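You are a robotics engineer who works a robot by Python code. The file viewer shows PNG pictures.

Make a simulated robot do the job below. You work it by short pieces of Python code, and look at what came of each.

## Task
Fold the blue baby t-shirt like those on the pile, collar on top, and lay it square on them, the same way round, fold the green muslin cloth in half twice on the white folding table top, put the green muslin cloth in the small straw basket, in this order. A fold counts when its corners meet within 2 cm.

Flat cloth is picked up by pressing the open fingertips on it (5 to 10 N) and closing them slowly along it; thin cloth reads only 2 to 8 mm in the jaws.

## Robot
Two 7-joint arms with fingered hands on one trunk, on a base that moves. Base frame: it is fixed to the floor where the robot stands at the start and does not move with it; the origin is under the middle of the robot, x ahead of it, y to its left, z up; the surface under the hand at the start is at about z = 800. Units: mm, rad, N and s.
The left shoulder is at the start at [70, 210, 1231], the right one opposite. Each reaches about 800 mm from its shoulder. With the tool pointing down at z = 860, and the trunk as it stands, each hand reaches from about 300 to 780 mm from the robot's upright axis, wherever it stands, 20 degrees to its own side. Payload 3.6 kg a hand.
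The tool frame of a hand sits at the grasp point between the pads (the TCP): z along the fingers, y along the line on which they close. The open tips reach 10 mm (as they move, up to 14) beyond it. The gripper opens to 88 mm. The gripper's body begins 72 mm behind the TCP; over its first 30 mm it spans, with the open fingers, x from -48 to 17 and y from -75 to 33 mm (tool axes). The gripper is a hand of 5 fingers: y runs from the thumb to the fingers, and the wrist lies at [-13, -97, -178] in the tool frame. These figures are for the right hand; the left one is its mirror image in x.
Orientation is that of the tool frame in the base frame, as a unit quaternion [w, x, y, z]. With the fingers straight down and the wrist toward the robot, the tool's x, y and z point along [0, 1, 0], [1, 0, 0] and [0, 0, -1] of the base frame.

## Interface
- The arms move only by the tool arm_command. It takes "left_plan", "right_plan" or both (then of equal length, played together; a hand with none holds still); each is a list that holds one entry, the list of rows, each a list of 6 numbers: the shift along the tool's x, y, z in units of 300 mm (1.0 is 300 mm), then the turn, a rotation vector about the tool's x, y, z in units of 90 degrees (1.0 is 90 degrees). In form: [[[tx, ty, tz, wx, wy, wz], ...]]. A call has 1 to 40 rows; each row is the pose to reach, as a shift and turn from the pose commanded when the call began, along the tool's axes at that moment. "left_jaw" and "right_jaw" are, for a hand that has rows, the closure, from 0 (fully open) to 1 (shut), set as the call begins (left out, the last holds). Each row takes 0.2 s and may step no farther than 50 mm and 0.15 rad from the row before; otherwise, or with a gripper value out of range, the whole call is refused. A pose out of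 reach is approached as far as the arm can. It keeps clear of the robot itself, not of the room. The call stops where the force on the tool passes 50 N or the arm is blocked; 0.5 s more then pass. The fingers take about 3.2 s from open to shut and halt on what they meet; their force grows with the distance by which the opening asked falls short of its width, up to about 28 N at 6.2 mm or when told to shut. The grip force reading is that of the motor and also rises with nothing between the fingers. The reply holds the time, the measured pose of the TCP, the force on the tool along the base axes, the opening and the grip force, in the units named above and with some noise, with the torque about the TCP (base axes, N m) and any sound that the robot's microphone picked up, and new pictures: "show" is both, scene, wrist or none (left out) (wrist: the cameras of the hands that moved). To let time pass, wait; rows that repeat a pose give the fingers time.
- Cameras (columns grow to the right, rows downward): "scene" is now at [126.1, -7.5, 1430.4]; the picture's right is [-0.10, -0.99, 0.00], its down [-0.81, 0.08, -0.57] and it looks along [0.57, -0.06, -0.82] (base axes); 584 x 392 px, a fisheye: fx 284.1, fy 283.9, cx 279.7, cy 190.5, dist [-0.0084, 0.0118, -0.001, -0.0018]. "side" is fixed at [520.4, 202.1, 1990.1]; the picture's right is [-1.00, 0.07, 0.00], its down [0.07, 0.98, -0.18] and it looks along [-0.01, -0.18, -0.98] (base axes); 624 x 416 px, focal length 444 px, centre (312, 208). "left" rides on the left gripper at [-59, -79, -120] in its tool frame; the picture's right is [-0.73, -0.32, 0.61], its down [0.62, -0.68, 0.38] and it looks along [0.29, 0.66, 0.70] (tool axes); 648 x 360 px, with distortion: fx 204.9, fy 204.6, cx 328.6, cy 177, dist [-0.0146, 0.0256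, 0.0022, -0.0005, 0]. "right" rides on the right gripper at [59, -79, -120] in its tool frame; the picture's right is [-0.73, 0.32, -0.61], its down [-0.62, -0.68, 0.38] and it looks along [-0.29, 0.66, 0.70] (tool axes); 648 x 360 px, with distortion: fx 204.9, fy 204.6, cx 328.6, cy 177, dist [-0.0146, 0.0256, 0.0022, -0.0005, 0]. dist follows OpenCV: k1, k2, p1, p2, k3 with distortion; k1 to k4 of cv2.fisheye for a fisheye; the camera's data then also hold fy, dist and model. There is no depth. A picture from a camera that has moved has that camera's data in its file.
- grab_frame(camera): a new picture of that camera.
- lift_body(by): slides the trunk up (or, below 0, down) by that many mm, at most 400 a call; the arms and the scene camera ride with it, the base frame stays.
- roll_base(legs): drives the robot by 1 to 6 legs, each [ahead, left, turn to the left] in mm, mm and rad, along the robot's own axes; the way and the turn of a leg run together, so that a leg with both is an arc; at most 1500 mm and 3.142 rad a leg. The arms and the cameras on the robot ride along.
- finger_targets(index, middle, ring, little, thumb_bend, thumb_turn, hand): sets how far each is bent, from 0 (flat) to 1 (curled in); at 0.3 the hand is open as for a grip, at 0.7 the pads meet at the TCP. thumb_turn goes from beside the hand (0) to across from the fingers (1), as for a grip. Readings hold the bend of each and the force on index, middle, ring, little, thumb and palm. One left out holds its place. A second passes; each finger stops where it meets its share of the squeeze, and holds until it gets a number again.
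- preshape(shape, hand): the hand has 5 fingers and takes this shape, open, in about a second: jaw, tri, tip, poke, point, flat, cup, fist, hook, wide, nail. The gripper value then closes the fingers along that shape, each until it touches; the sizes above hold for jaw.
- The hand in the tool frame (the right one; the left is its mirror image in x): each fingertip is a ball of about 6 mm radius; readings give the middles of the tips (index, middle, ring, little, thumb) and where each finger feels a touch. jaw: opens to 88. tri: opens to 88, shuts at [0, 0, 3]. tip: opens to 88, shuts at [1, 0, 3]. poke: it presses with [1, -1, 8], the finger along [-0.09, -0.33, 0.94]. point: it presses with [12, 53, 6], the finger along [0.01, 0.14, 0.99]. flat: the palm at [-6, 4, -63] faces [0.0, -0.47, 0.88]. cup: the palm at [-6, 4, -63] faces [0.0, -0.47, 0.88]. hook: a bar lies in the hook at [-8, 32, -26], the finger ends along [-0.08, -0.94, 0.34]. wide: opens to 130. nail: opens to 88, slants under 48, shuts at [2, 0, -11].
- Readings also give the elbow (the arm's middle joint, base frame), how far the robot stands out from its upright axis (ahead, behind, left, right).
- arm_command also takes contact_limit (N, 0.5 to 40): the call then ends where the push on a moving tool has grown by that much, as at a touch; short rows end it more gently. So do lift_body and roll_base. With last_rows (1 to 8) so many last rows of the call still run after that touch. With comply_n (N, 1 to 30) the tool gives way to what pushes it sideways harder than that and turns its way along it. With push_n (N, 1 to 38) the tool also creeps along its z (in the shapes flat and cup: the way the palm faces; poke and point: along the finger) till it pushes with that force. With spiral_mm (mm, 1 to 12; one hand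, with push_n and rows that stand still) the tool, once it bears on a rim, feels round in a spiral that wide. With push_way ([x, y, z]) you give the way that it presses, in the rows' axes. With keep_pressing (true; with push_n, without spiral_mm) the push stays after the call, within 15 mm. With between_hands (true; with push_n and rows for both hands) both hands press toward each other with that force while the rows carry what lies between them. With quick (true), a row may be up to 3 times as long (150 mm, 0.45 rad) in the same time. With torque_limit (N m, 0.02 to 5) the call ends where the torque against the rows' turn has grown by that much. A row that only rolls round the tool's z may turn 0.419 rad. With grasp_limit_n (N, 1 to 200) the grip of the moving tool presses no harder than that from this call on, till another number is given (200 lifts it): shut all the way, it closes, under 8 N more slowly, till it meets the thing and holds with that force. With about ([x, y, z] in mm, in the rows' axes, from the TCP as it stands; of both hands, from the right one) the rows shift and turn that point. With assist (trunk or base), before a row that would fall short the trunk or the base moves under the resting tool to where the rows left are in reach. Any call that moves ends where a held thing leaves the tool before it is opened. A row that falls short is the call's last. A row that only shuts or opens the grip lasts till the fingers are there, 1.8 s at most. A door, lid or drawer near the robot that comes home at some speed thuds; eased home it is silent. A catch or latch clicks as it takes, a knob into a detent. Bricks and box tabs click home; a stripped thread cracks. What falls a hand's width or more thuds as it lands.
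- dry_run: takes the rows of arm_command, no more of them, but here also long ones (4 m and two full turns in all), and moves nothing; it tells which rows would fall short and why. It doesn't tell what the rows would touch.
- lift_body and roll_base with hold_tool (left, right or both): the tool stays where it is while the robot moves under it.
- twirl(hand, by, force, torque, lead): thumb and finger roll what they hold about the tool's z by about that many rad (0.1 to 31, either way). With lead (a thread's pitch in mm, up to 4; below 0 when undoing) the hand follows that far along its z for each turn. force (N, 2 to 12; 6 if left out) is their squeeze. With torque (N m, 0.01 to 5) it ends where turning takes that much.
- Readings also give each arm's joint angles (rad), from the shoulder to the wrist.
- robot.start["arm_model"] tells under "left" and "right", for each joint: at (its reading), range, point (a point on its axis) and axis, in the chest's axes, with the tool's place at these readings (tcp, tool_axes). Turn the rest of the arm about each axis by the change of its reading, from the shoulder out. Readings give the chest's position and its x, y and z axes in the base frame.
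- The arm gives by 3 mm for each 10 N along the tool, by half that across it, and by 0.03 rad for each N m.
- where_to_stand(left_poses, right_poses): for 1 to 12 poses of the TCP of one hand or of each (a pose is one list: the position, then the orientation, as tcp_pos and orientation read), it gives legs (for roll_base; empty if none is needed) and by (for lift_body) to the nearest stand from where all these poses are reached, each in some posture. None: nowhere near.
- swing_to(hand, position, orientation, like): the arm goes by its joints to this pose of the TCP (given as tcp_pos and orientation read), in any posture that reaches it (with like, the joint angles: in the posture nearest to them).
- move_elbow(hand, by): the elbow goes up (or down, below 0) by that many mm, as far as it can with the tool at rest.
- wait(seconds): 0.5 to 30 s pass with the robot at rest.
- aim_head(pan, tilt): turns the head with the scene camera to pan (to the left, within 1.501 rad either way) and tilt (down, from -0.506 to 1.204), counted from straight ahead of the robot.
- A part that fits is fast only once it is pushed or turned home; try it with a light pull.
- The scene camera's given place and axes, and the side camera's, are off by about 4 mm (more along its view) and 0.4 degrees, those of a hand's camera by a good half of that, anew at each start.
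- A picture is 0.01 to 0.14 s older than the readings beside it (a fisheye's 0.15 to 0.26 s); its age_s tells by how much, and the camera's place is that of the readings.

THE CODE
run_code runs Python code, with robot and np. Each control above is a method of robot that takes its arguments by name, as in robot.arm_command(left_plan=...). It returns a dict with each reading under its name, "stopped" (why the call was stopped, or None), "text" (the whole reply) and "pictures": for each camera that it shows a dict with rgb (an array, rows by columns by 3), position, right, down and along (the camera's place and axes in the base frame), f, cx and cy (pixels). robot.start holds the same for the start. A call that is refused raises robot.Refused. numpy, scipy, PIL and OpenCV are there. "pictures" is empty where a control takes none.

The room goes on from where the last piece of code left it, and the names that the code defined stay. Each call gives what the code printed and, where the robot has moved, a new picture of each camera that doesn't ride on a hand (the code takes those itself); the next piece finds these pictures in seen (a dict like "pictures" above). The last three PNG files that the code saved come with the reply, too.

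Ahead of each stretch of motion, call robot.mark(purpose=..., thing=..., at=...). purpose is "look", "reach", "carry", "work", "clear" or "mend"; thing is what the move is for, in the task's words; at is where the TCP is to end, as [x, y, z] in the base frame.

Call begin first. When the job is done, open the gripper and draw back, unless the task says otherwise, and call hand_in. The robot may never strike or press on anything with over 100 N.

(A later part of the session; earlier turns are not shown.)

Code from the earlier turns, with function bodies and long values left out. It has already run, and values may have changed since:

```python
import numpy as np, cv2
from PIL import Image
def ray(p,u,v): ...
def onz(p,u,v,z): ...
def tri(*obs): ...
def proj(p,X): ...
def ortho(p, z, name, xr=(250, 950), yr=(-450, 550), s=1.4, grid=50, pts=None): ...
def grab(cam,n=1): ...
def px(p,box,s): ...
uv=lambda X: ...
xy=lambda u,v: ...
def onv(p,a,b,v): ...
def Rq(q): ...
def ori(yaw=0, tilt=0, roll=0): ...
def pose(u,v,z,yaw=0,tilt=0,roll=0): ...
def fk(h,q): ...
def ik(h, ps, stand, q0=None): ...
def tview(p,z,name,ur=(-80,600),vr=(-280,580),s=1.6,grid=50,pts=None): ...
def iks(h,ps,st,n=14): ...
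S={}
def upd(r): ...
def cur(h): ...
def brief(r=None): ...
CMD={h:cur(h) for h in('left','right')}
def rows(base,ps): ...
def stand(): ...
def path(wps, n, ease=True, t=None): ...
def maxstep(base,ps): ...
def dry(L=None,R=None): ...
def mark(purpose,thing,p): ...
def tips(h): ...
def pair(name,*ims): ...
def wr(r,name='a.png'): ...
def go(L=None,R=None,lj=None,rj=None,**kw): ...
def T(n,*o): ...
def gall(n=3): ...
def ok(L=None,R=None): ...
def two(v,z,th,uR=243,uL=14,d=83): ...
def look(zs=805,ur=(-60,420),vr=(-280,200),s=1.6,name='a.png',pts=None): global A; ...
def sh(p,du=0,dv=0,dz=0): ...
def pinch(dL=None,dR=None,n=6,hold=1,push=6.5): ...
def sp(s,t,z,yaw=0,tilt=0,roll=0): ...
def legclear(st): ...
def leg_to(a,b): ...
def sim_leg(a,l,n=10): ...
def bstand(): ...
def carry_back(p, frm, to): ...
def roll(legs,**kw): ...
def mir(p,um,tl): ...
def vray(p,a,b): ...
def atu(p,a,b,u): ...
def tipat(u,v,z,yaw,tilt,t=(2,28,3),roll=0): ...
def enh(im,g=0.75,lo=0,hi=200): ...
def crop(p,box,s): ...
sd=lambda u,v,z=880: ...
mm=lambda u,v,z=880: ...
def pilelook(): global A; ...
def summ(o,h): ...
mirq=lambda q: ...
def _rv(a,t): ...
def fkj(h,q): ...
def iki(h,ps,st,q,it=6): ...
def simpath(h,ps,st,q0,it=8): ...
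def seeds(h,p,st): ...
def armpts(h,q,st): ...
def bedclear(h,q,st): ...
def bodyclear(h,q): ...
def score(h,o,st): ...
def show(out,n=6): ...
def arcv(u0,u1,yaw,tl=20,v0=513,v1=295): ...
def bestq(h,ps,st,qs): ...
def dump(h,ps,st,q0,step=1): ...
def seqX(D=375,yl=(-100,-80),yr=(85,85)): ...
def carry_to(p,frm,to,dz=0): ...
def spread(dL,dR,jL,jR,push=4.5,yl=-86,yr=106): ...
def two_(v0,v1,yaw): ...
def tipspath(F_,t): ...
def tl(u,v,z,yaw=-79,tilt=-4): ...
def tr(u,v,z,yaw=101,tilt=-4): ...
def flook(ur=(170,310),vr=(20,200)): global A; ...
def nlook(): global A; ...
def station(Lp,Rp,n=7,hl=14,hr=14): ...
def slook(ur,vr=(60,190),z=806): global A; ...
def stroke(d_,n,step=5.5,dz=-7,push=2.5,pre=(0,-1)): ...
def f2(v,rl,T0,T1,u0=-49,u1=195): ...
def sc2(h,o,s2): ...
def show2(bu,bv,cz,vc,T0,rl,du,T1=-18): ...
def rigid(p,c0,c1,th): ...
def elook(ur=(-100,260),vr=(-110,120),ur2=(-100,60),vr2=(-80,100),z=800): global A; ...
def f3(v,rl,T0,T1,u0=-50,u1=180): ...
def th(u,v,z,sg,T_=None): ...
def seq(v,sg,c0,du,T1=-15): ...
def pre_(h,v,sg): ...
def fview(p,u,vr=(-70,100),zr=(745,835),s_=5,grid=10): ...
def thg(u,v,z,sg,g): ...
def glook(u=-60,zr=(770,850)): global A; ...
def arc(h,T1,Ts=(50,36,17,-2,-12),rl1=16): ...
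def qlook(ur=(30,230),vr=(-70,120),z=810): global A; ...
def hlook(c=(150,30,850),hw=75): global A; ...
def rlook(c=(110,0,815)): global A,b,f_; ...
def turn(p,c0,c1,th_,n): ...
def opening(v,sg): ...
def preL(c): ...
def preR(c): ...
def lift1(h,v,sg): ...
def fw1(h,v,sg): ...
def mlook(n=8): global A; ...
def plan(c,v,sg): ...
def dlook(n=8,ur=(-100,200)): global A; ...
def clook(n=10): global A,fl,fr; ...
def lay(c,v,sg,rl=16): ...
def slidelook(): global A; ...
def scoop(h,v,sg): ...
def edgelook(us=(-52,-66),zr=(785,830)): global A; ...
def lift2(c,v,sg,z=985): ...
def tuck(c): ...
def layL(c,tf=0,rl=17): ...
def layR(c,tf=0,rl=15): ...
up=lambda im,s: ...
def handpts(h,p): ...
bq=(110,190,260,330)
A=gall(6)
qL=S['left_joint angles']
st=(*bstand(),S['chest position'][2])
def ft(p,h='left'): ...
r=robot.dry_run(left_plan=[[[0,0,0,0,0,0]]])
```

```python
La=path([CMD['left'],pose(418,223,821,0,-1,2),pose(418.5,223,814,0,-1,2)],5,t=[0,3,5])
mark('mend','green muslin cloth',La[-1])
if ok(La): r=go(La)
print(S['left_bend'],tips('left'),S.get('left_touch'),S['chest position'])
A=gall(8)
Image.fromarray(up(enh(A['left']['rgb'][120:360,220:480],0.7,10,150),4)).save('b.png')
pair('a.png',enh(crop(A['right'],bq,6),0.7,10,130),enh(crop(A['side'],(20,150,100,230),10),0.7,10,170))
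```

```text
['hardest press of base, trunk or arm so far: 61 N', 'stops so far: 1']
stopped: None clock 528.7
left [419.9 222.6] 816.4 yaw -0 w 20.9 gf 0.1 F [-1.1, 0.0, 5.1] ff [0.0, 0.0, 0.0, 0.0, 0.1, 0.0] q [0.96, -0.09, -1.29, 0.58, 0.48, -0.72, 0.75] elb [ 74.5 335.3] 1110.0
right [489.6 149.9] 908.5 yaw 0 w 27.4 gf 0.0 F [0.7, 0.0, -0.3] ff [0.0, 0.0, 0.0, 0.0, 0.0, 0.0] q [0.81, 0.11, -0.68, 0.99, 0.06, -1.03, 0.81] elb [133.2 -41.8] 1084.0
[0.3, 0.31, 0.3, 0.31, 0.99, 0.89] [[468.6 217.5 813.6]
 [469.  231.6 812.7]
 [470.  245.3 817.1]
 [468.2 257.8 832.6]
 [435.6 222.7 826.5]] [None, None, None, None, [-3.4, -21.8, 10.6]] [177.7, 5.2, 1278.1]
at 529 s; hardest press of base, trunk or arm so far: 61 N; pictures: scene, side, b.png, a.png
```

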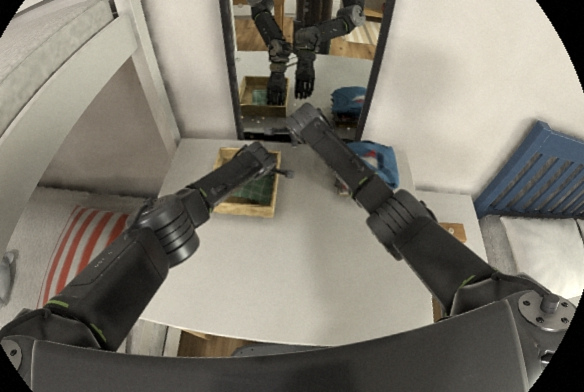

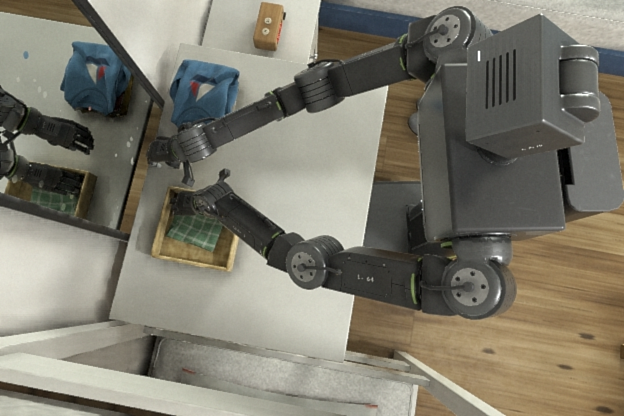

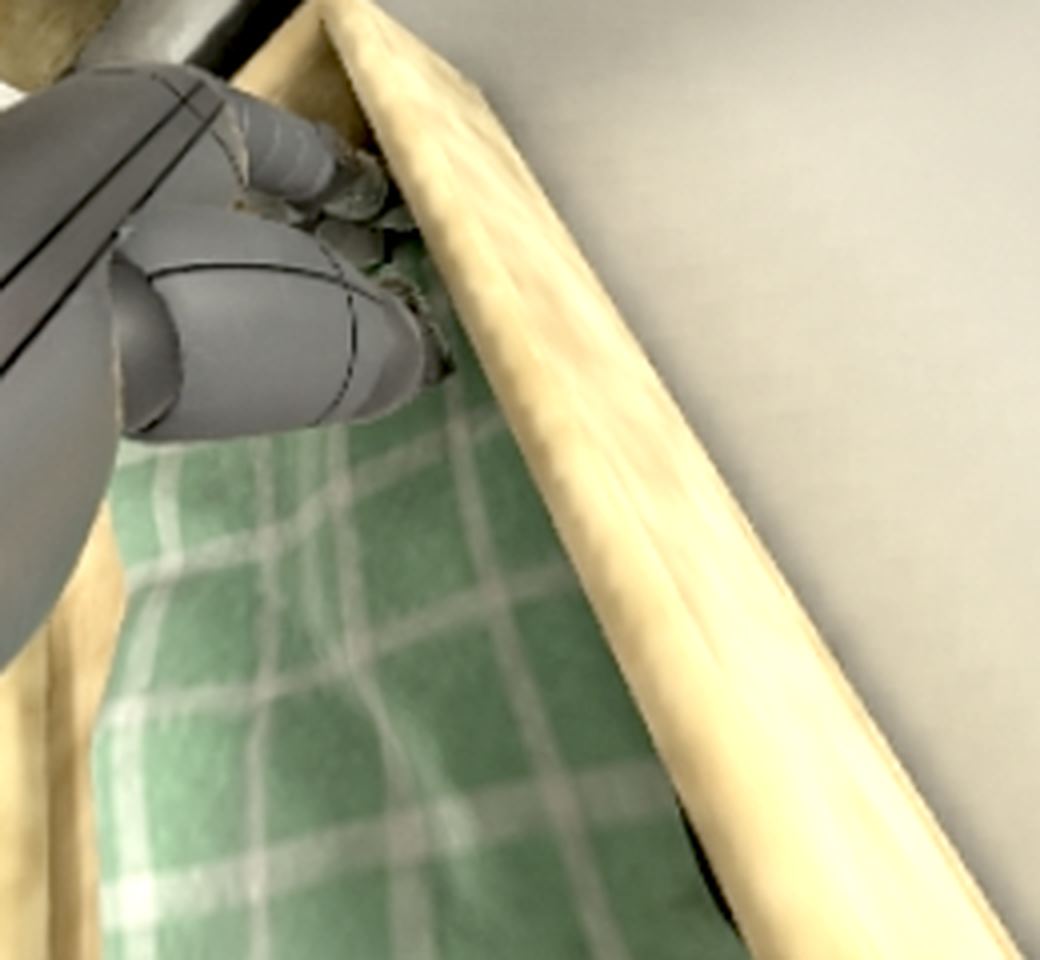

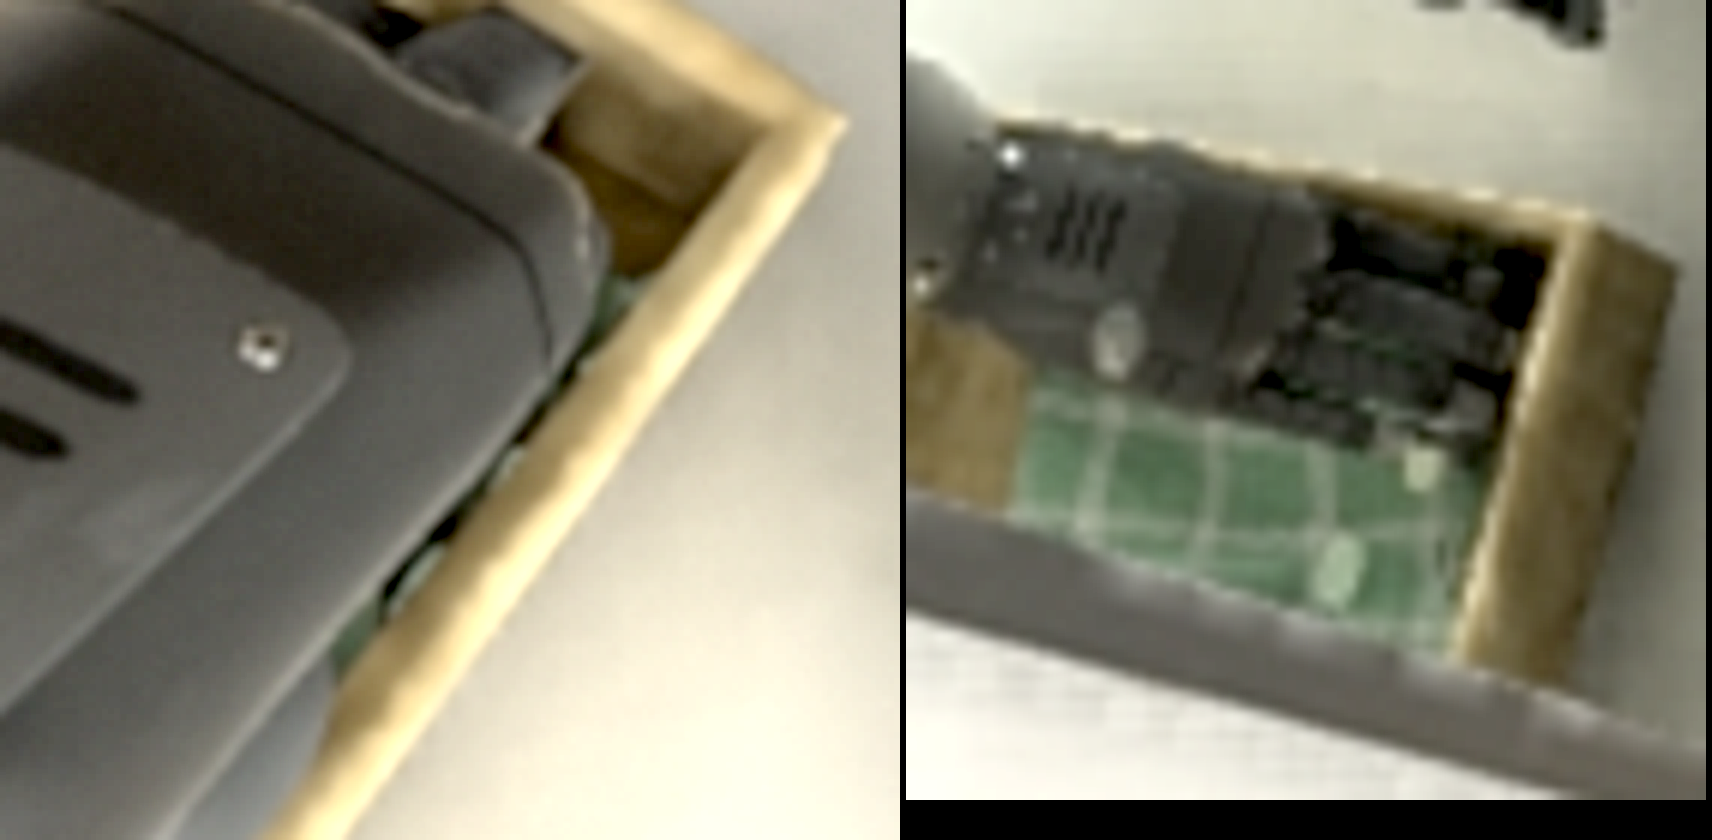

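```python
A3=A
Lb=path([CMD['left'],pose(390.5,223,814.5,0,-1,2)],6)
mark('mend','green muslin cloth',Lb[-1])
if ok(Lb): r=go(Lb)
print(tips('left'))
A=gall(8)
pair('a.png',enh(crop(A['right'],(90,190,240,340),6),0.7,10,130),up(enh(A['left']['rgb'][120:360,220:480],0.7,10,150),3.7))
pair('b.png',enh(tview(A['left'],810,None,(290,500),(185,345),4.5,grid=10),0.7,10,150),enh(tview(A['right'],810,None,(370,505),(185,340),6,grid=10),0.7,10,150))
pair('c.png',enh(crop(A['side'],(10,150,100,230),10),0.7,10,170),enh(crop(A['side'],(150,175,245,275),8),0.7,10,170))
```

```text
['hardest press of base, trunk or arm so far: 61 N', 'stops so far: 1']
stopped: None clock 530.4
left [391.8 222.4] 815.9 yaw -0 w 20.9 gf 0.0 F [1.2, -1.0, 3.8] ff [0.0, 0.0, 0.1, 0.0, 0.0, 0.0] q [0.93, 0.06, -1.4, 0.88, 0.44, -0.83, 0.93] elb [ 63.7 378. ] 1099.0
right [489.8 150. ] 908.4 yaw 0 w 27.4 gf 0.1 F [0.4, -0.1, -0.1] ff [0.1, 0.1, 0.0, 0.1, 0.0, 0.0] q [0.81, 0.11, -0.68, 0.99, 0.06, -1.03, 0.81] elb [133.2 -41.9] 1083.0
[[440.5 217.3 813.1]
 [443.9 230.7 814. ]
 [441.9 245.1 816.6]
 [440.  257.7 832.1]
 [408.1 224.2 824.5]]
at 530 s; hardest press of base, trunk or arm so far: 61 N; pictures: scene, side, a.png, b.png, c.png
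```

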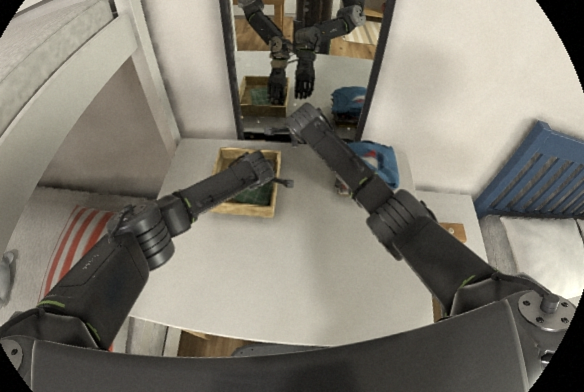

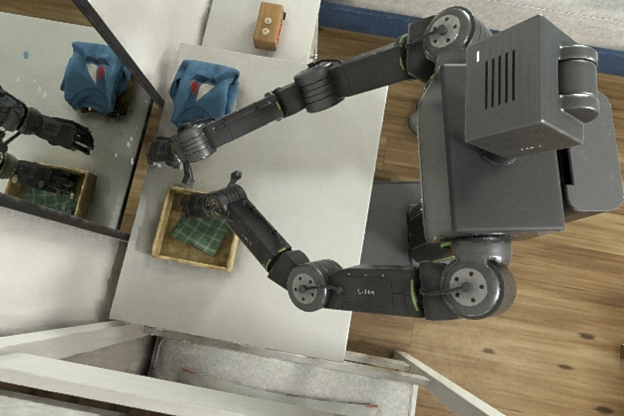

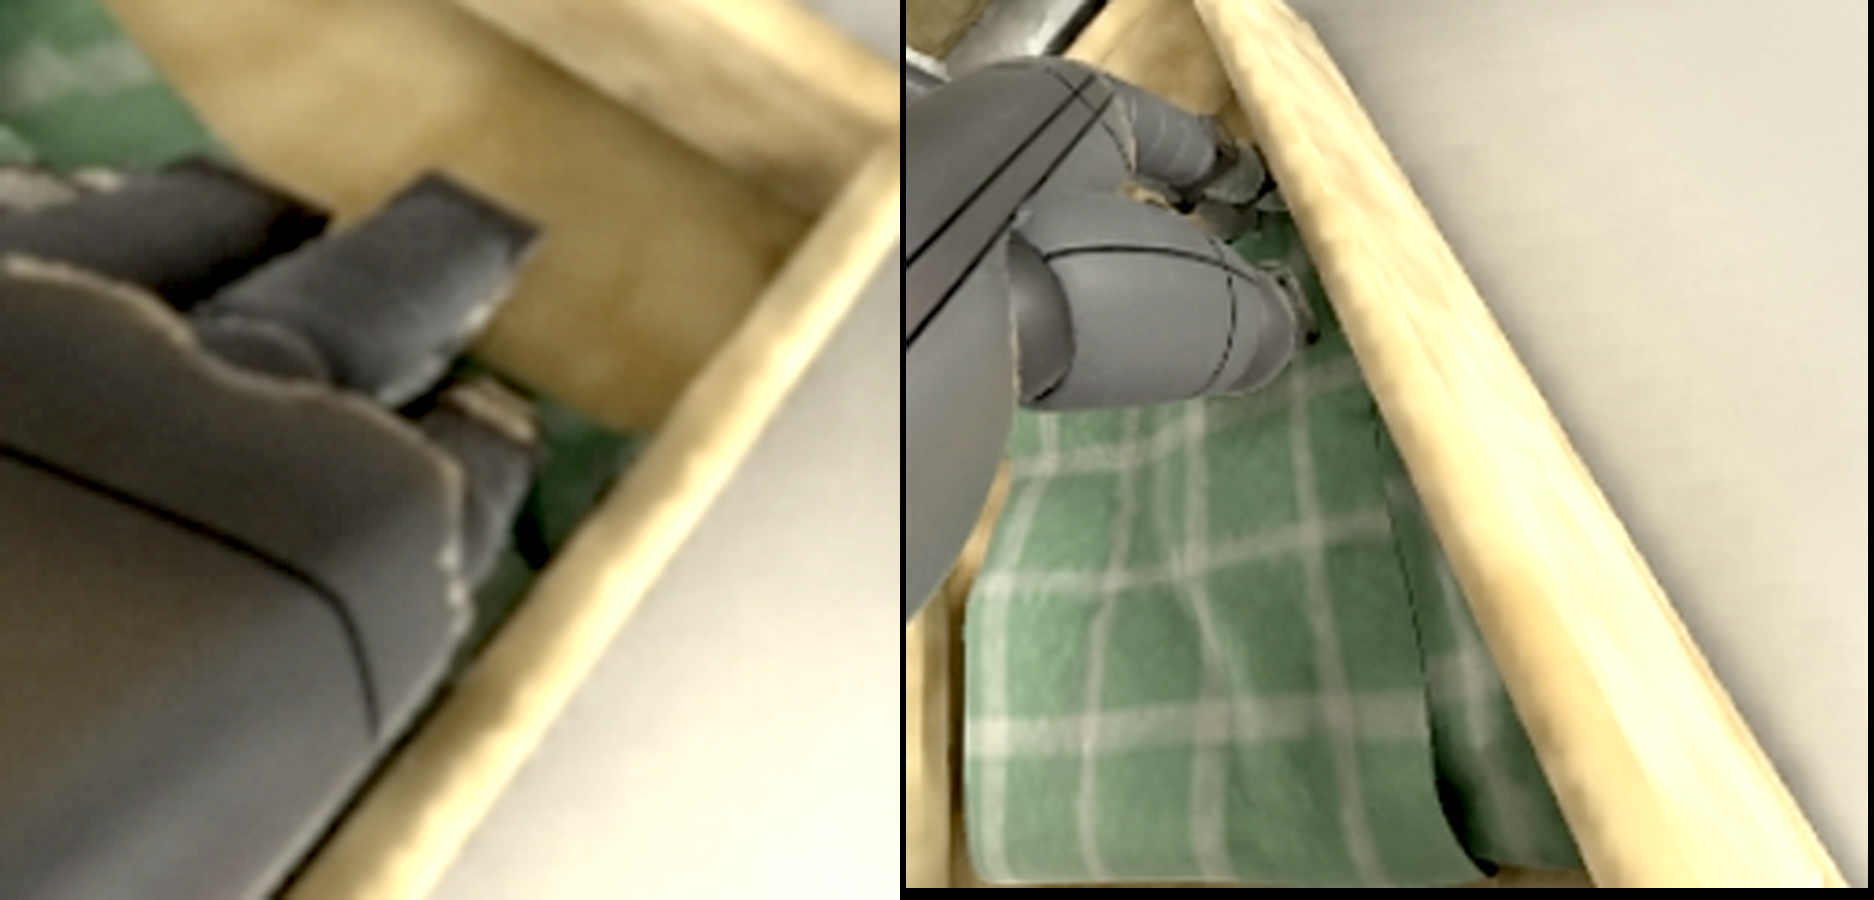

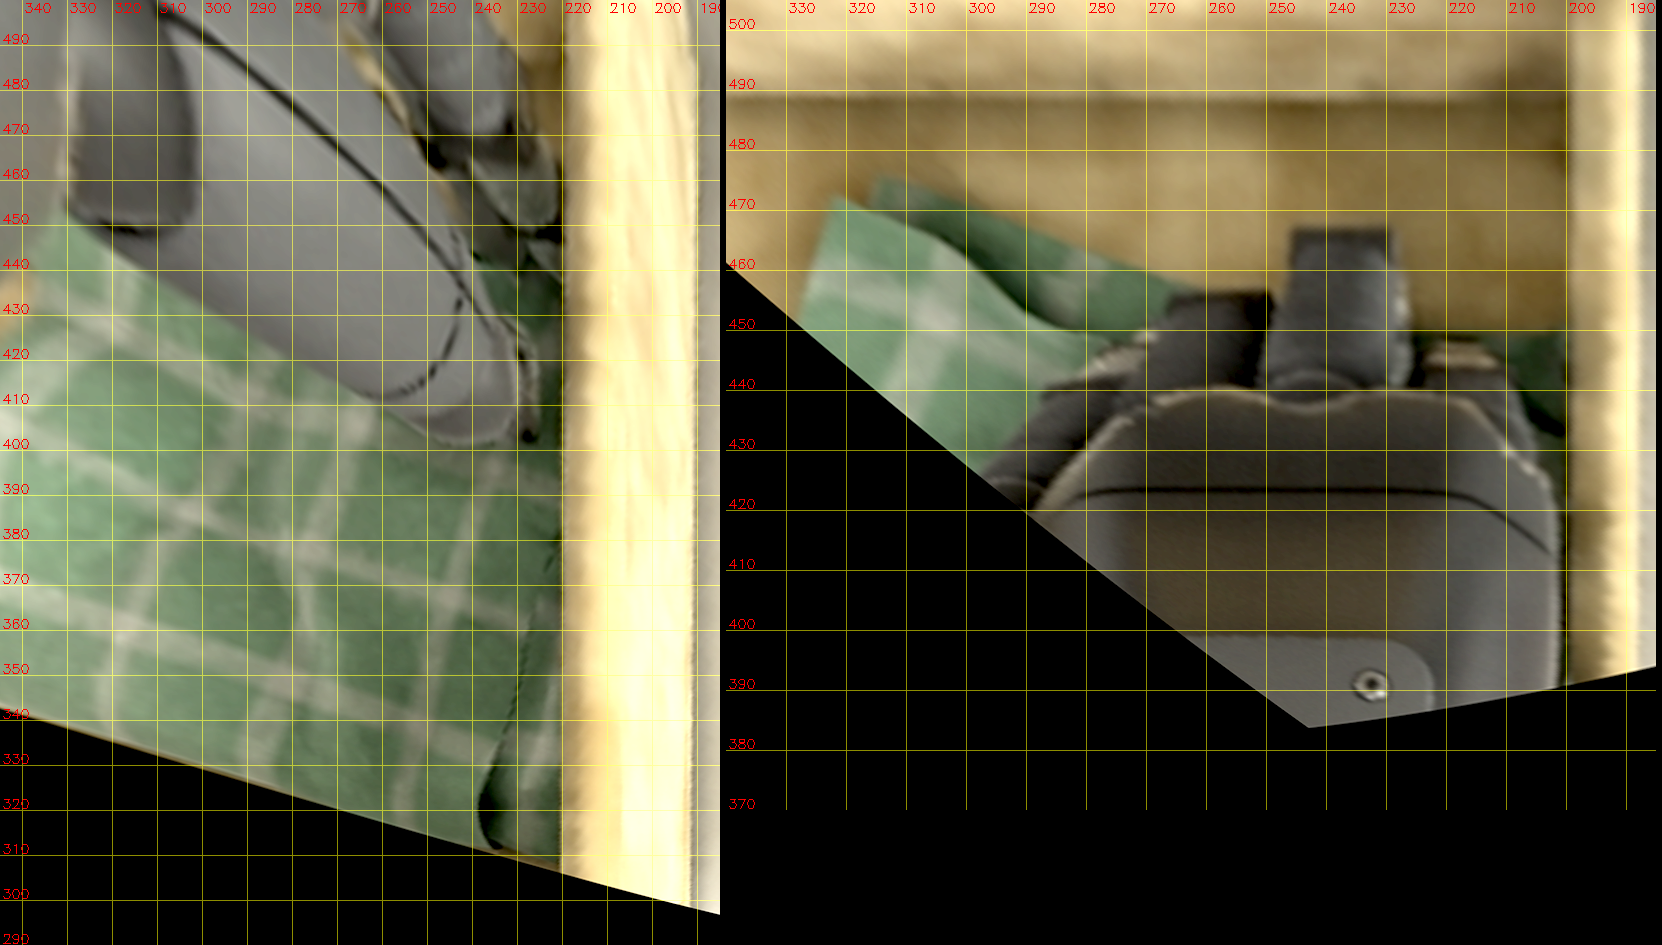

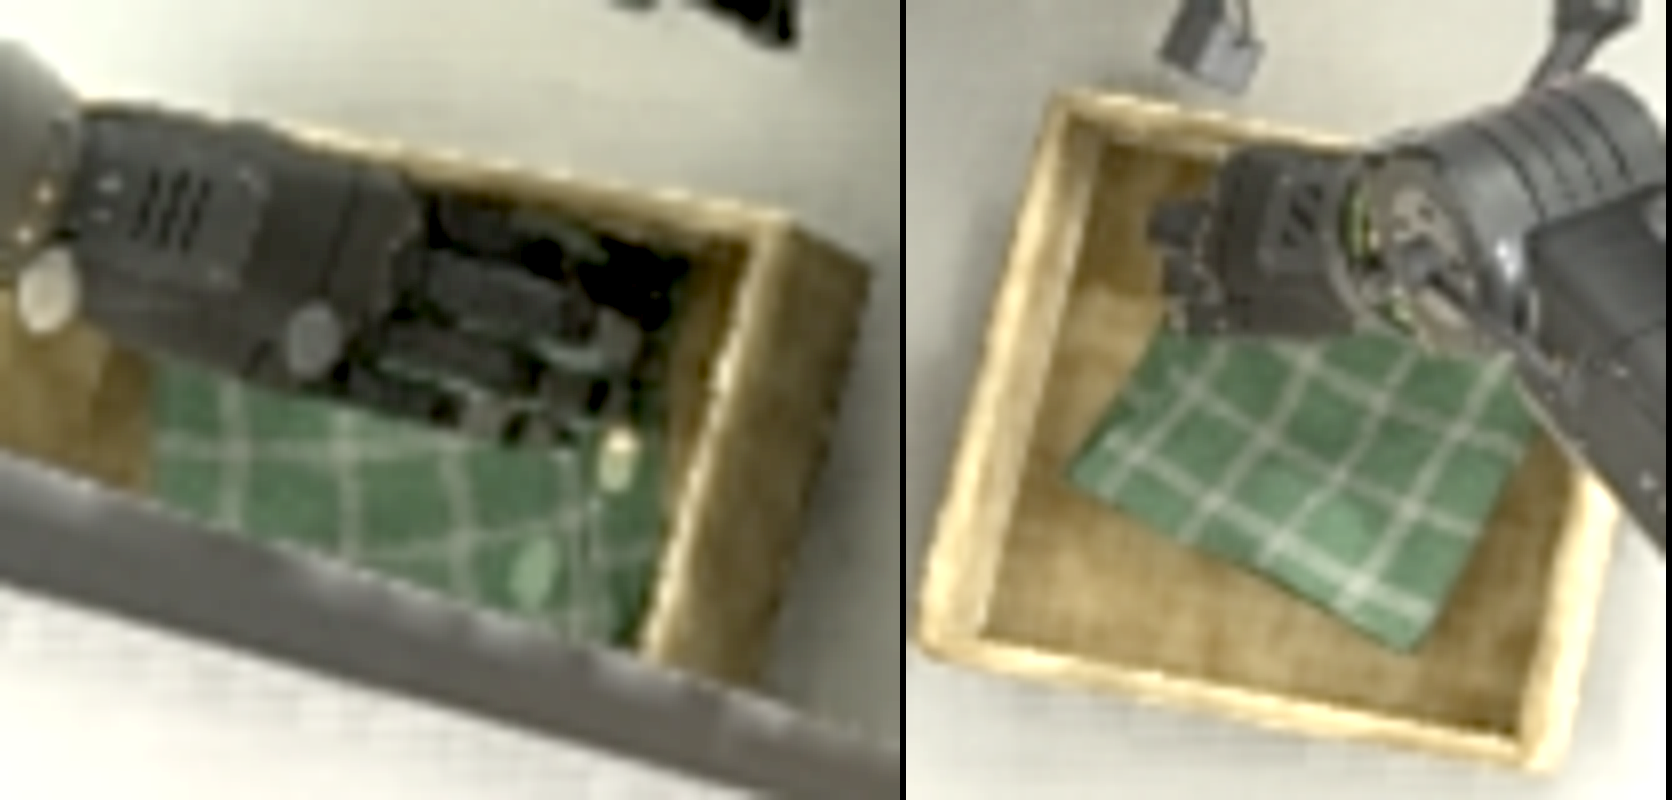

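```python
A4=A
Lc=path([CMD['left'],pose(375.5,223,814.7,0,-1,3)],4)
mark('mend','green muslin cloth',Lc[-1])
if ok(Lc): r=go(Lc)
print(tips('left'))
A=gall(8)
pair('a.png',enh(crop(A['right'],(70,200,220,350),6),0.7,10,130),up(enh(A['left']['rgb'][120:360,220:480],0.7,10,150),3.7))
pair('b.png',enh(tview(A['left'],810,None,(290,500),(185,345),4.5,grid=10),0.7,10,150),enh(tview(A['right'],810,None,(370,505),(185,340),6,grid=10),0.7,10,150))
pair('c.png',enh(crop(A['side'],(0,150,100,230),9),0.7,10,170),enh(crop(A['side'],(150,175,245,275),8),0.7,10,170))
```

```text
['hardest press of base, trunk or arm so far: 61 N', 'stops so far: 1']
stopped: None clock 531.7
left [376.1 222.2] 816.3 yaw -0 w 20.9 gf 0.1 F [1.0, 0.5, 2.6] ff [0.0, 0.0, 0.1, 0.1, 0.0, 0.0] q [0.91, 0.11, -1.4, 1.0, 0.4, -0.9, 0.98] elb [ 57.2 391.8] 1093.0
right [489.9 150.1] 908.3 yaw 0 w 27.4 gf 0.1 F [0.5, -0.2, -0.1] ff [0.0, 0.0, 0.0, 0.0, 0.0, 0.0] q [0.81, 0.11, -0.68, 0.99, 0.06, -1.03, 0.81] elb [133.2 -41.9] 1083.0
[[424.8 217.2 813.3]
 [428.3 230.4 812.8]
 [426.2 244.9 817.2]
 [424.4 257.2 832.8]
 [392.4 223.9 824.8]]
at 532 s; hardest press of base, trunk or arm so far: 61 N; pictures: scene, side, a.png, b.png, c.png
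```

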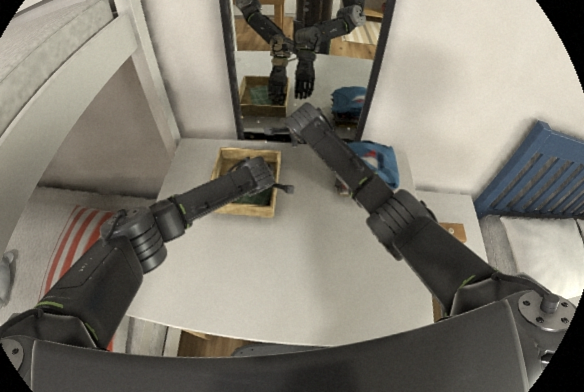

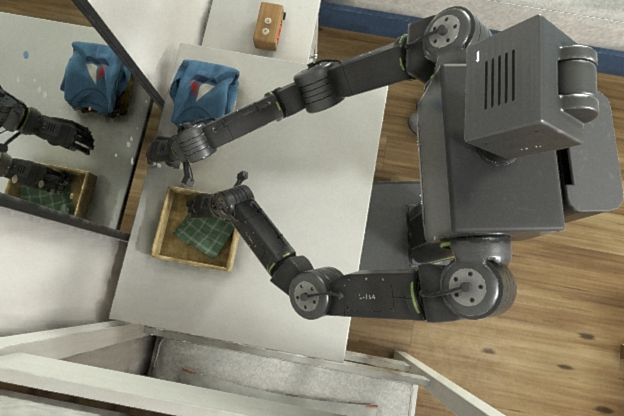

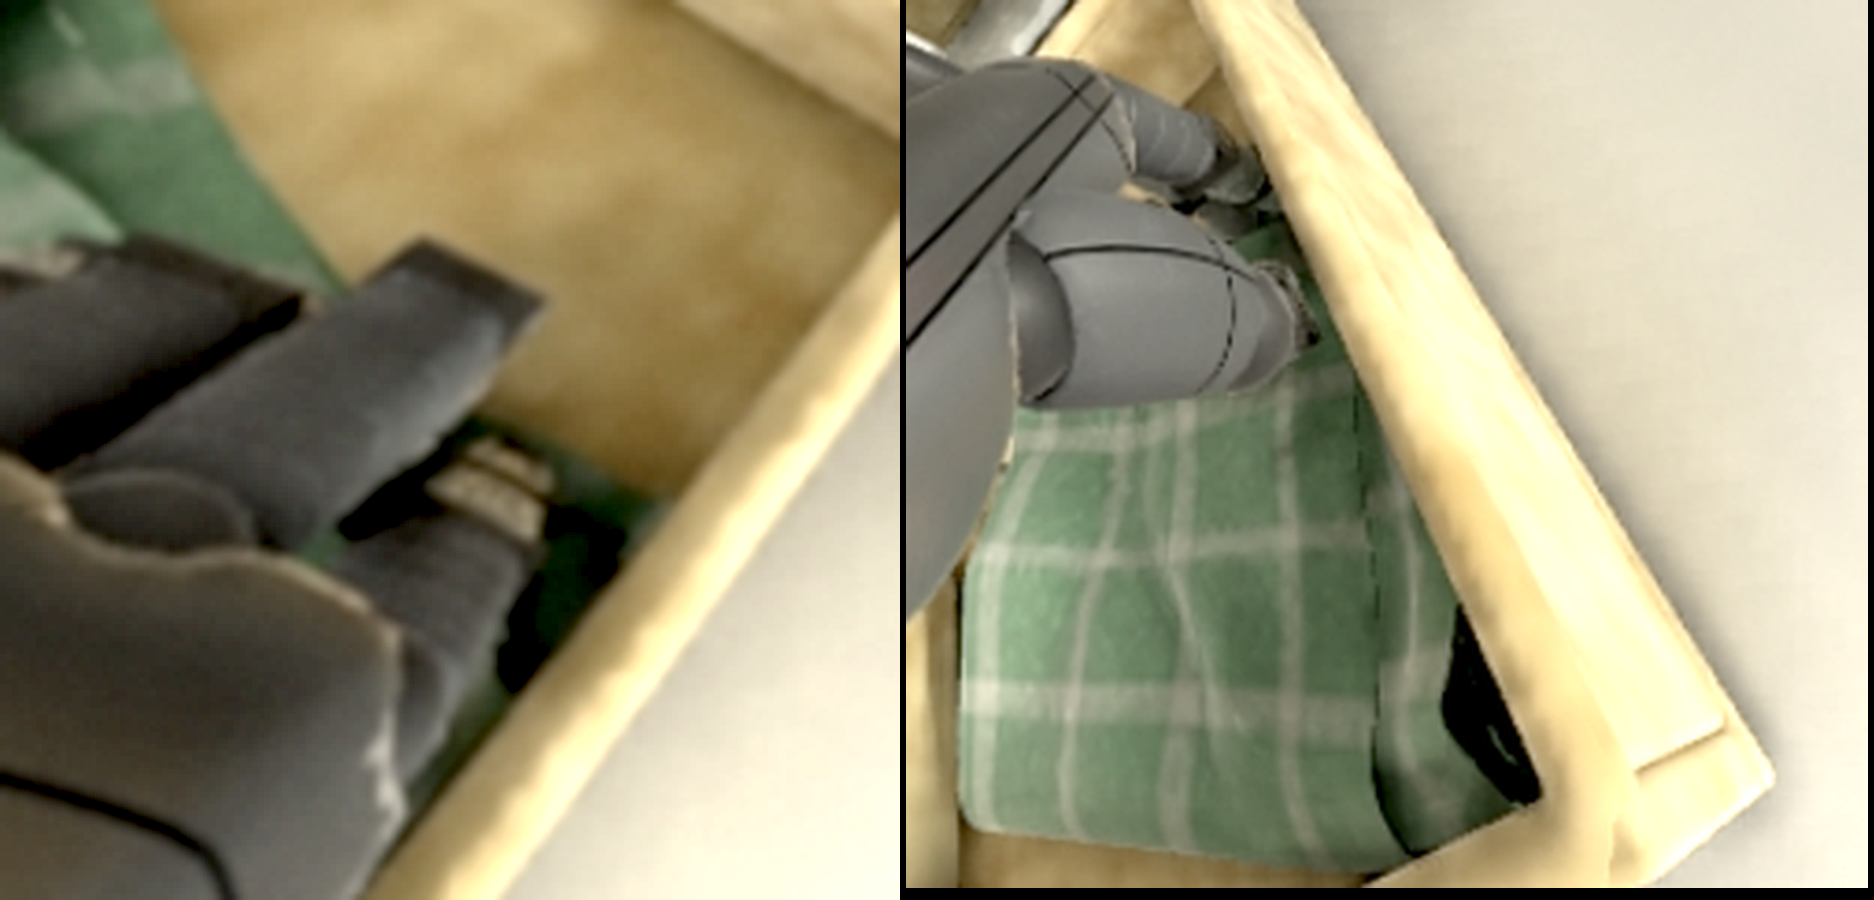

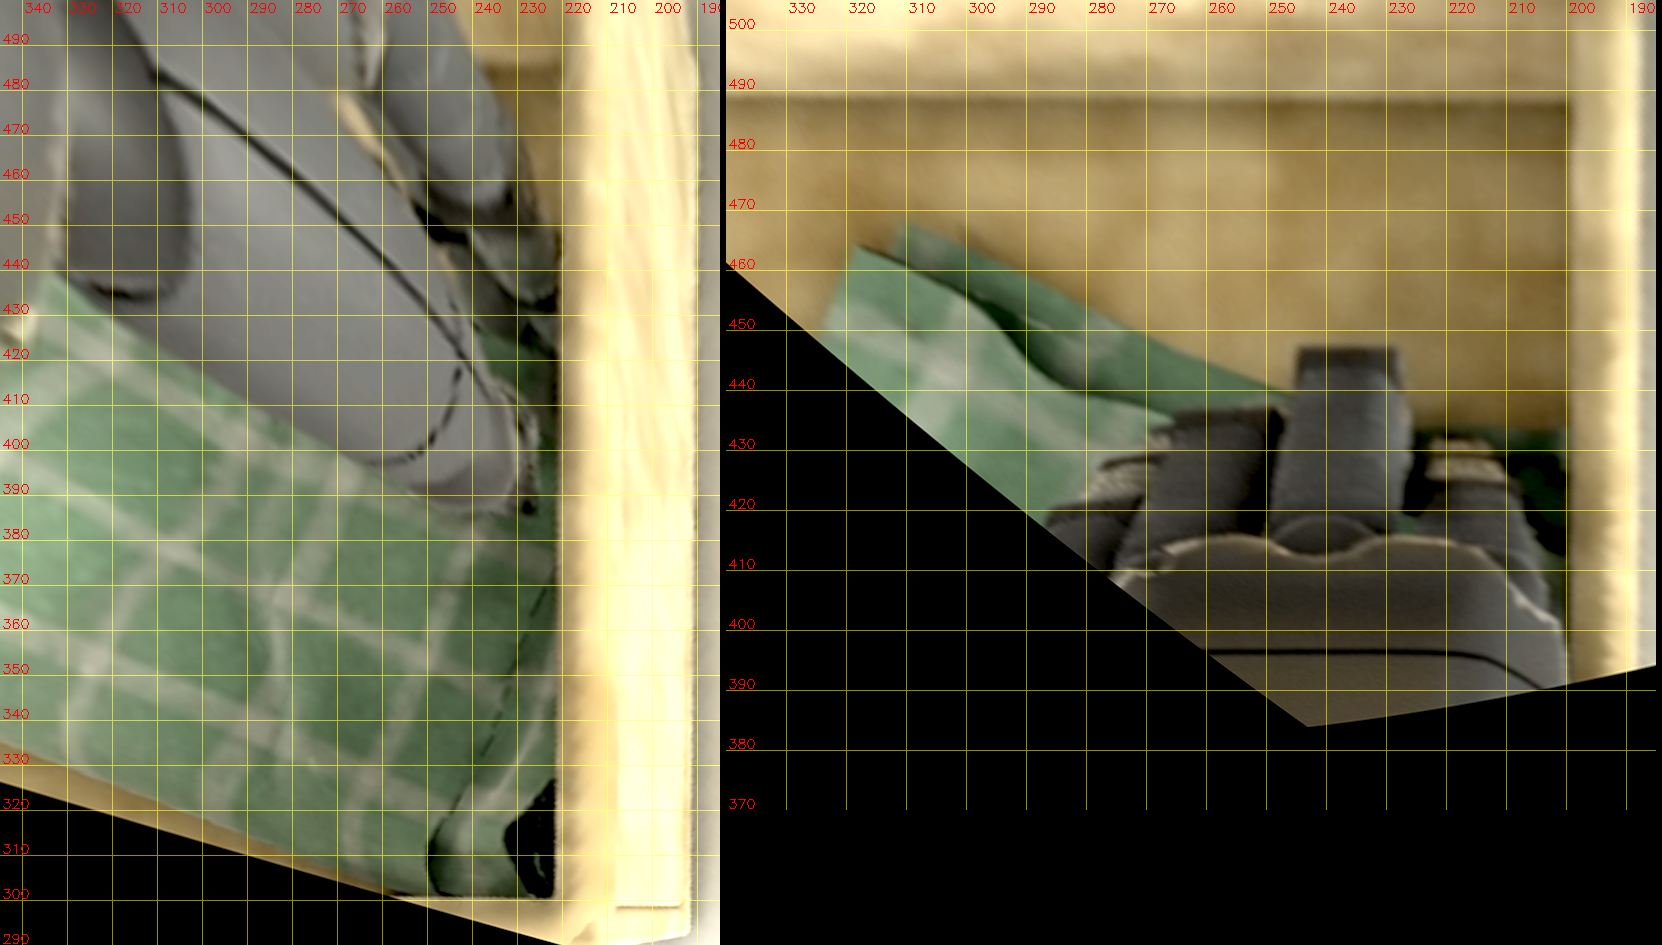

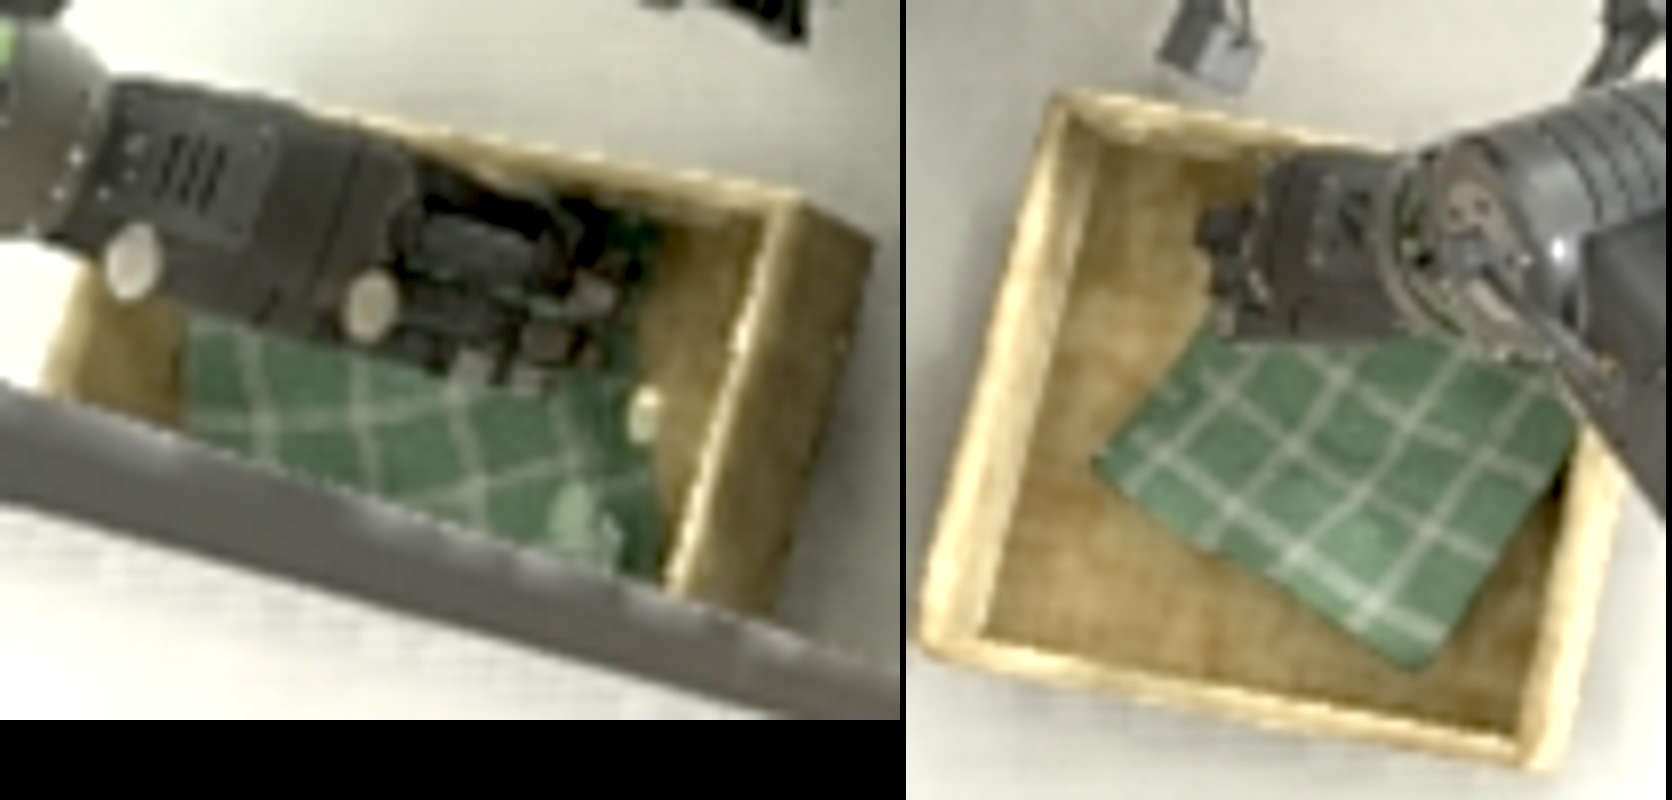

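```python
A5=A
Ld=path([CMD['left'],pose(379,223,824,0,-1,2),pose(390,246,848,0,0,-12)],6,t=[0,2,6])
mark('mend','green muslin cloth',Ld[-1])
if ok(Ld): r=go(Ld)
print(tips('left'))
A=gall(12)
def boxat(p,X,w=40):
    m=proj(p,np.array([*xy(X[0],X[1]),X[2]],float)); a,b=int(round(m[0])),int(round(m[1])); return (a-w,b-w,a+w,b+w)
bl=boxat(A['left'],(422,208,820),36); br=boxat(A['right'],(422,208,820),36)
pair('a.png',enh(crop(A['left'],bl,12),0.7,10,130),enh(crop(A['right'],br,12),0.7,10,130))
pair('b.png',enh(tview(A['left'],812,None,(290,480),(185,345),5,grid=10),0.7,10,150),enh(tview(A['right'],812,None,(370,480),(185,340),6,grid=10),0.7,10,150))
pair('c.png',enh(crop(A['side'],(0,150,100,230),9),0.7,10,170),up(enh(A['left']['rgb'][120:360,240:520],0.7,10,150),3.4))
```

```text
['hardest press of base, trunk or arm so far: 61 N', 'stops so far: 1']
stopped: None clock 533.4
left [390.1 245.9] 848.5 yaw -0 w 20.8 gf 0.0 F [0.1, -0.3, -0.2] ff [0.1, 0.1, 0.0, 0.0, 0.0, 0.0] q [0.91, 0.26, -1.28, 1.1, 0.64, -0.74, 0.85] elb [ 46.4 438.6] 1098.0
right [490.  150.5] 908.3 yaw 0 w 27.4 gf 0.1 F [0.4, -0.1, -0.2] ff [0.1, 0.0, 0.0, 0.0, 0.0, 0.1] q [0.81, 0.11, -0.68, 0.99, 0.06, -1.03, 0.81] elb [133.5 -42.7] 1083.0
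[[438.9 240.6 847.6]
 [440.5 253.6 844.6]
 [440.1 268.4 844.3]
 [438.1 284.3 856.2]
 [406.3 249.8 856.6]]
at 533 s; hardest press of base, trunk or arm so far: 61 N; pictures: scene, side, a.png, b.png, c.png
```

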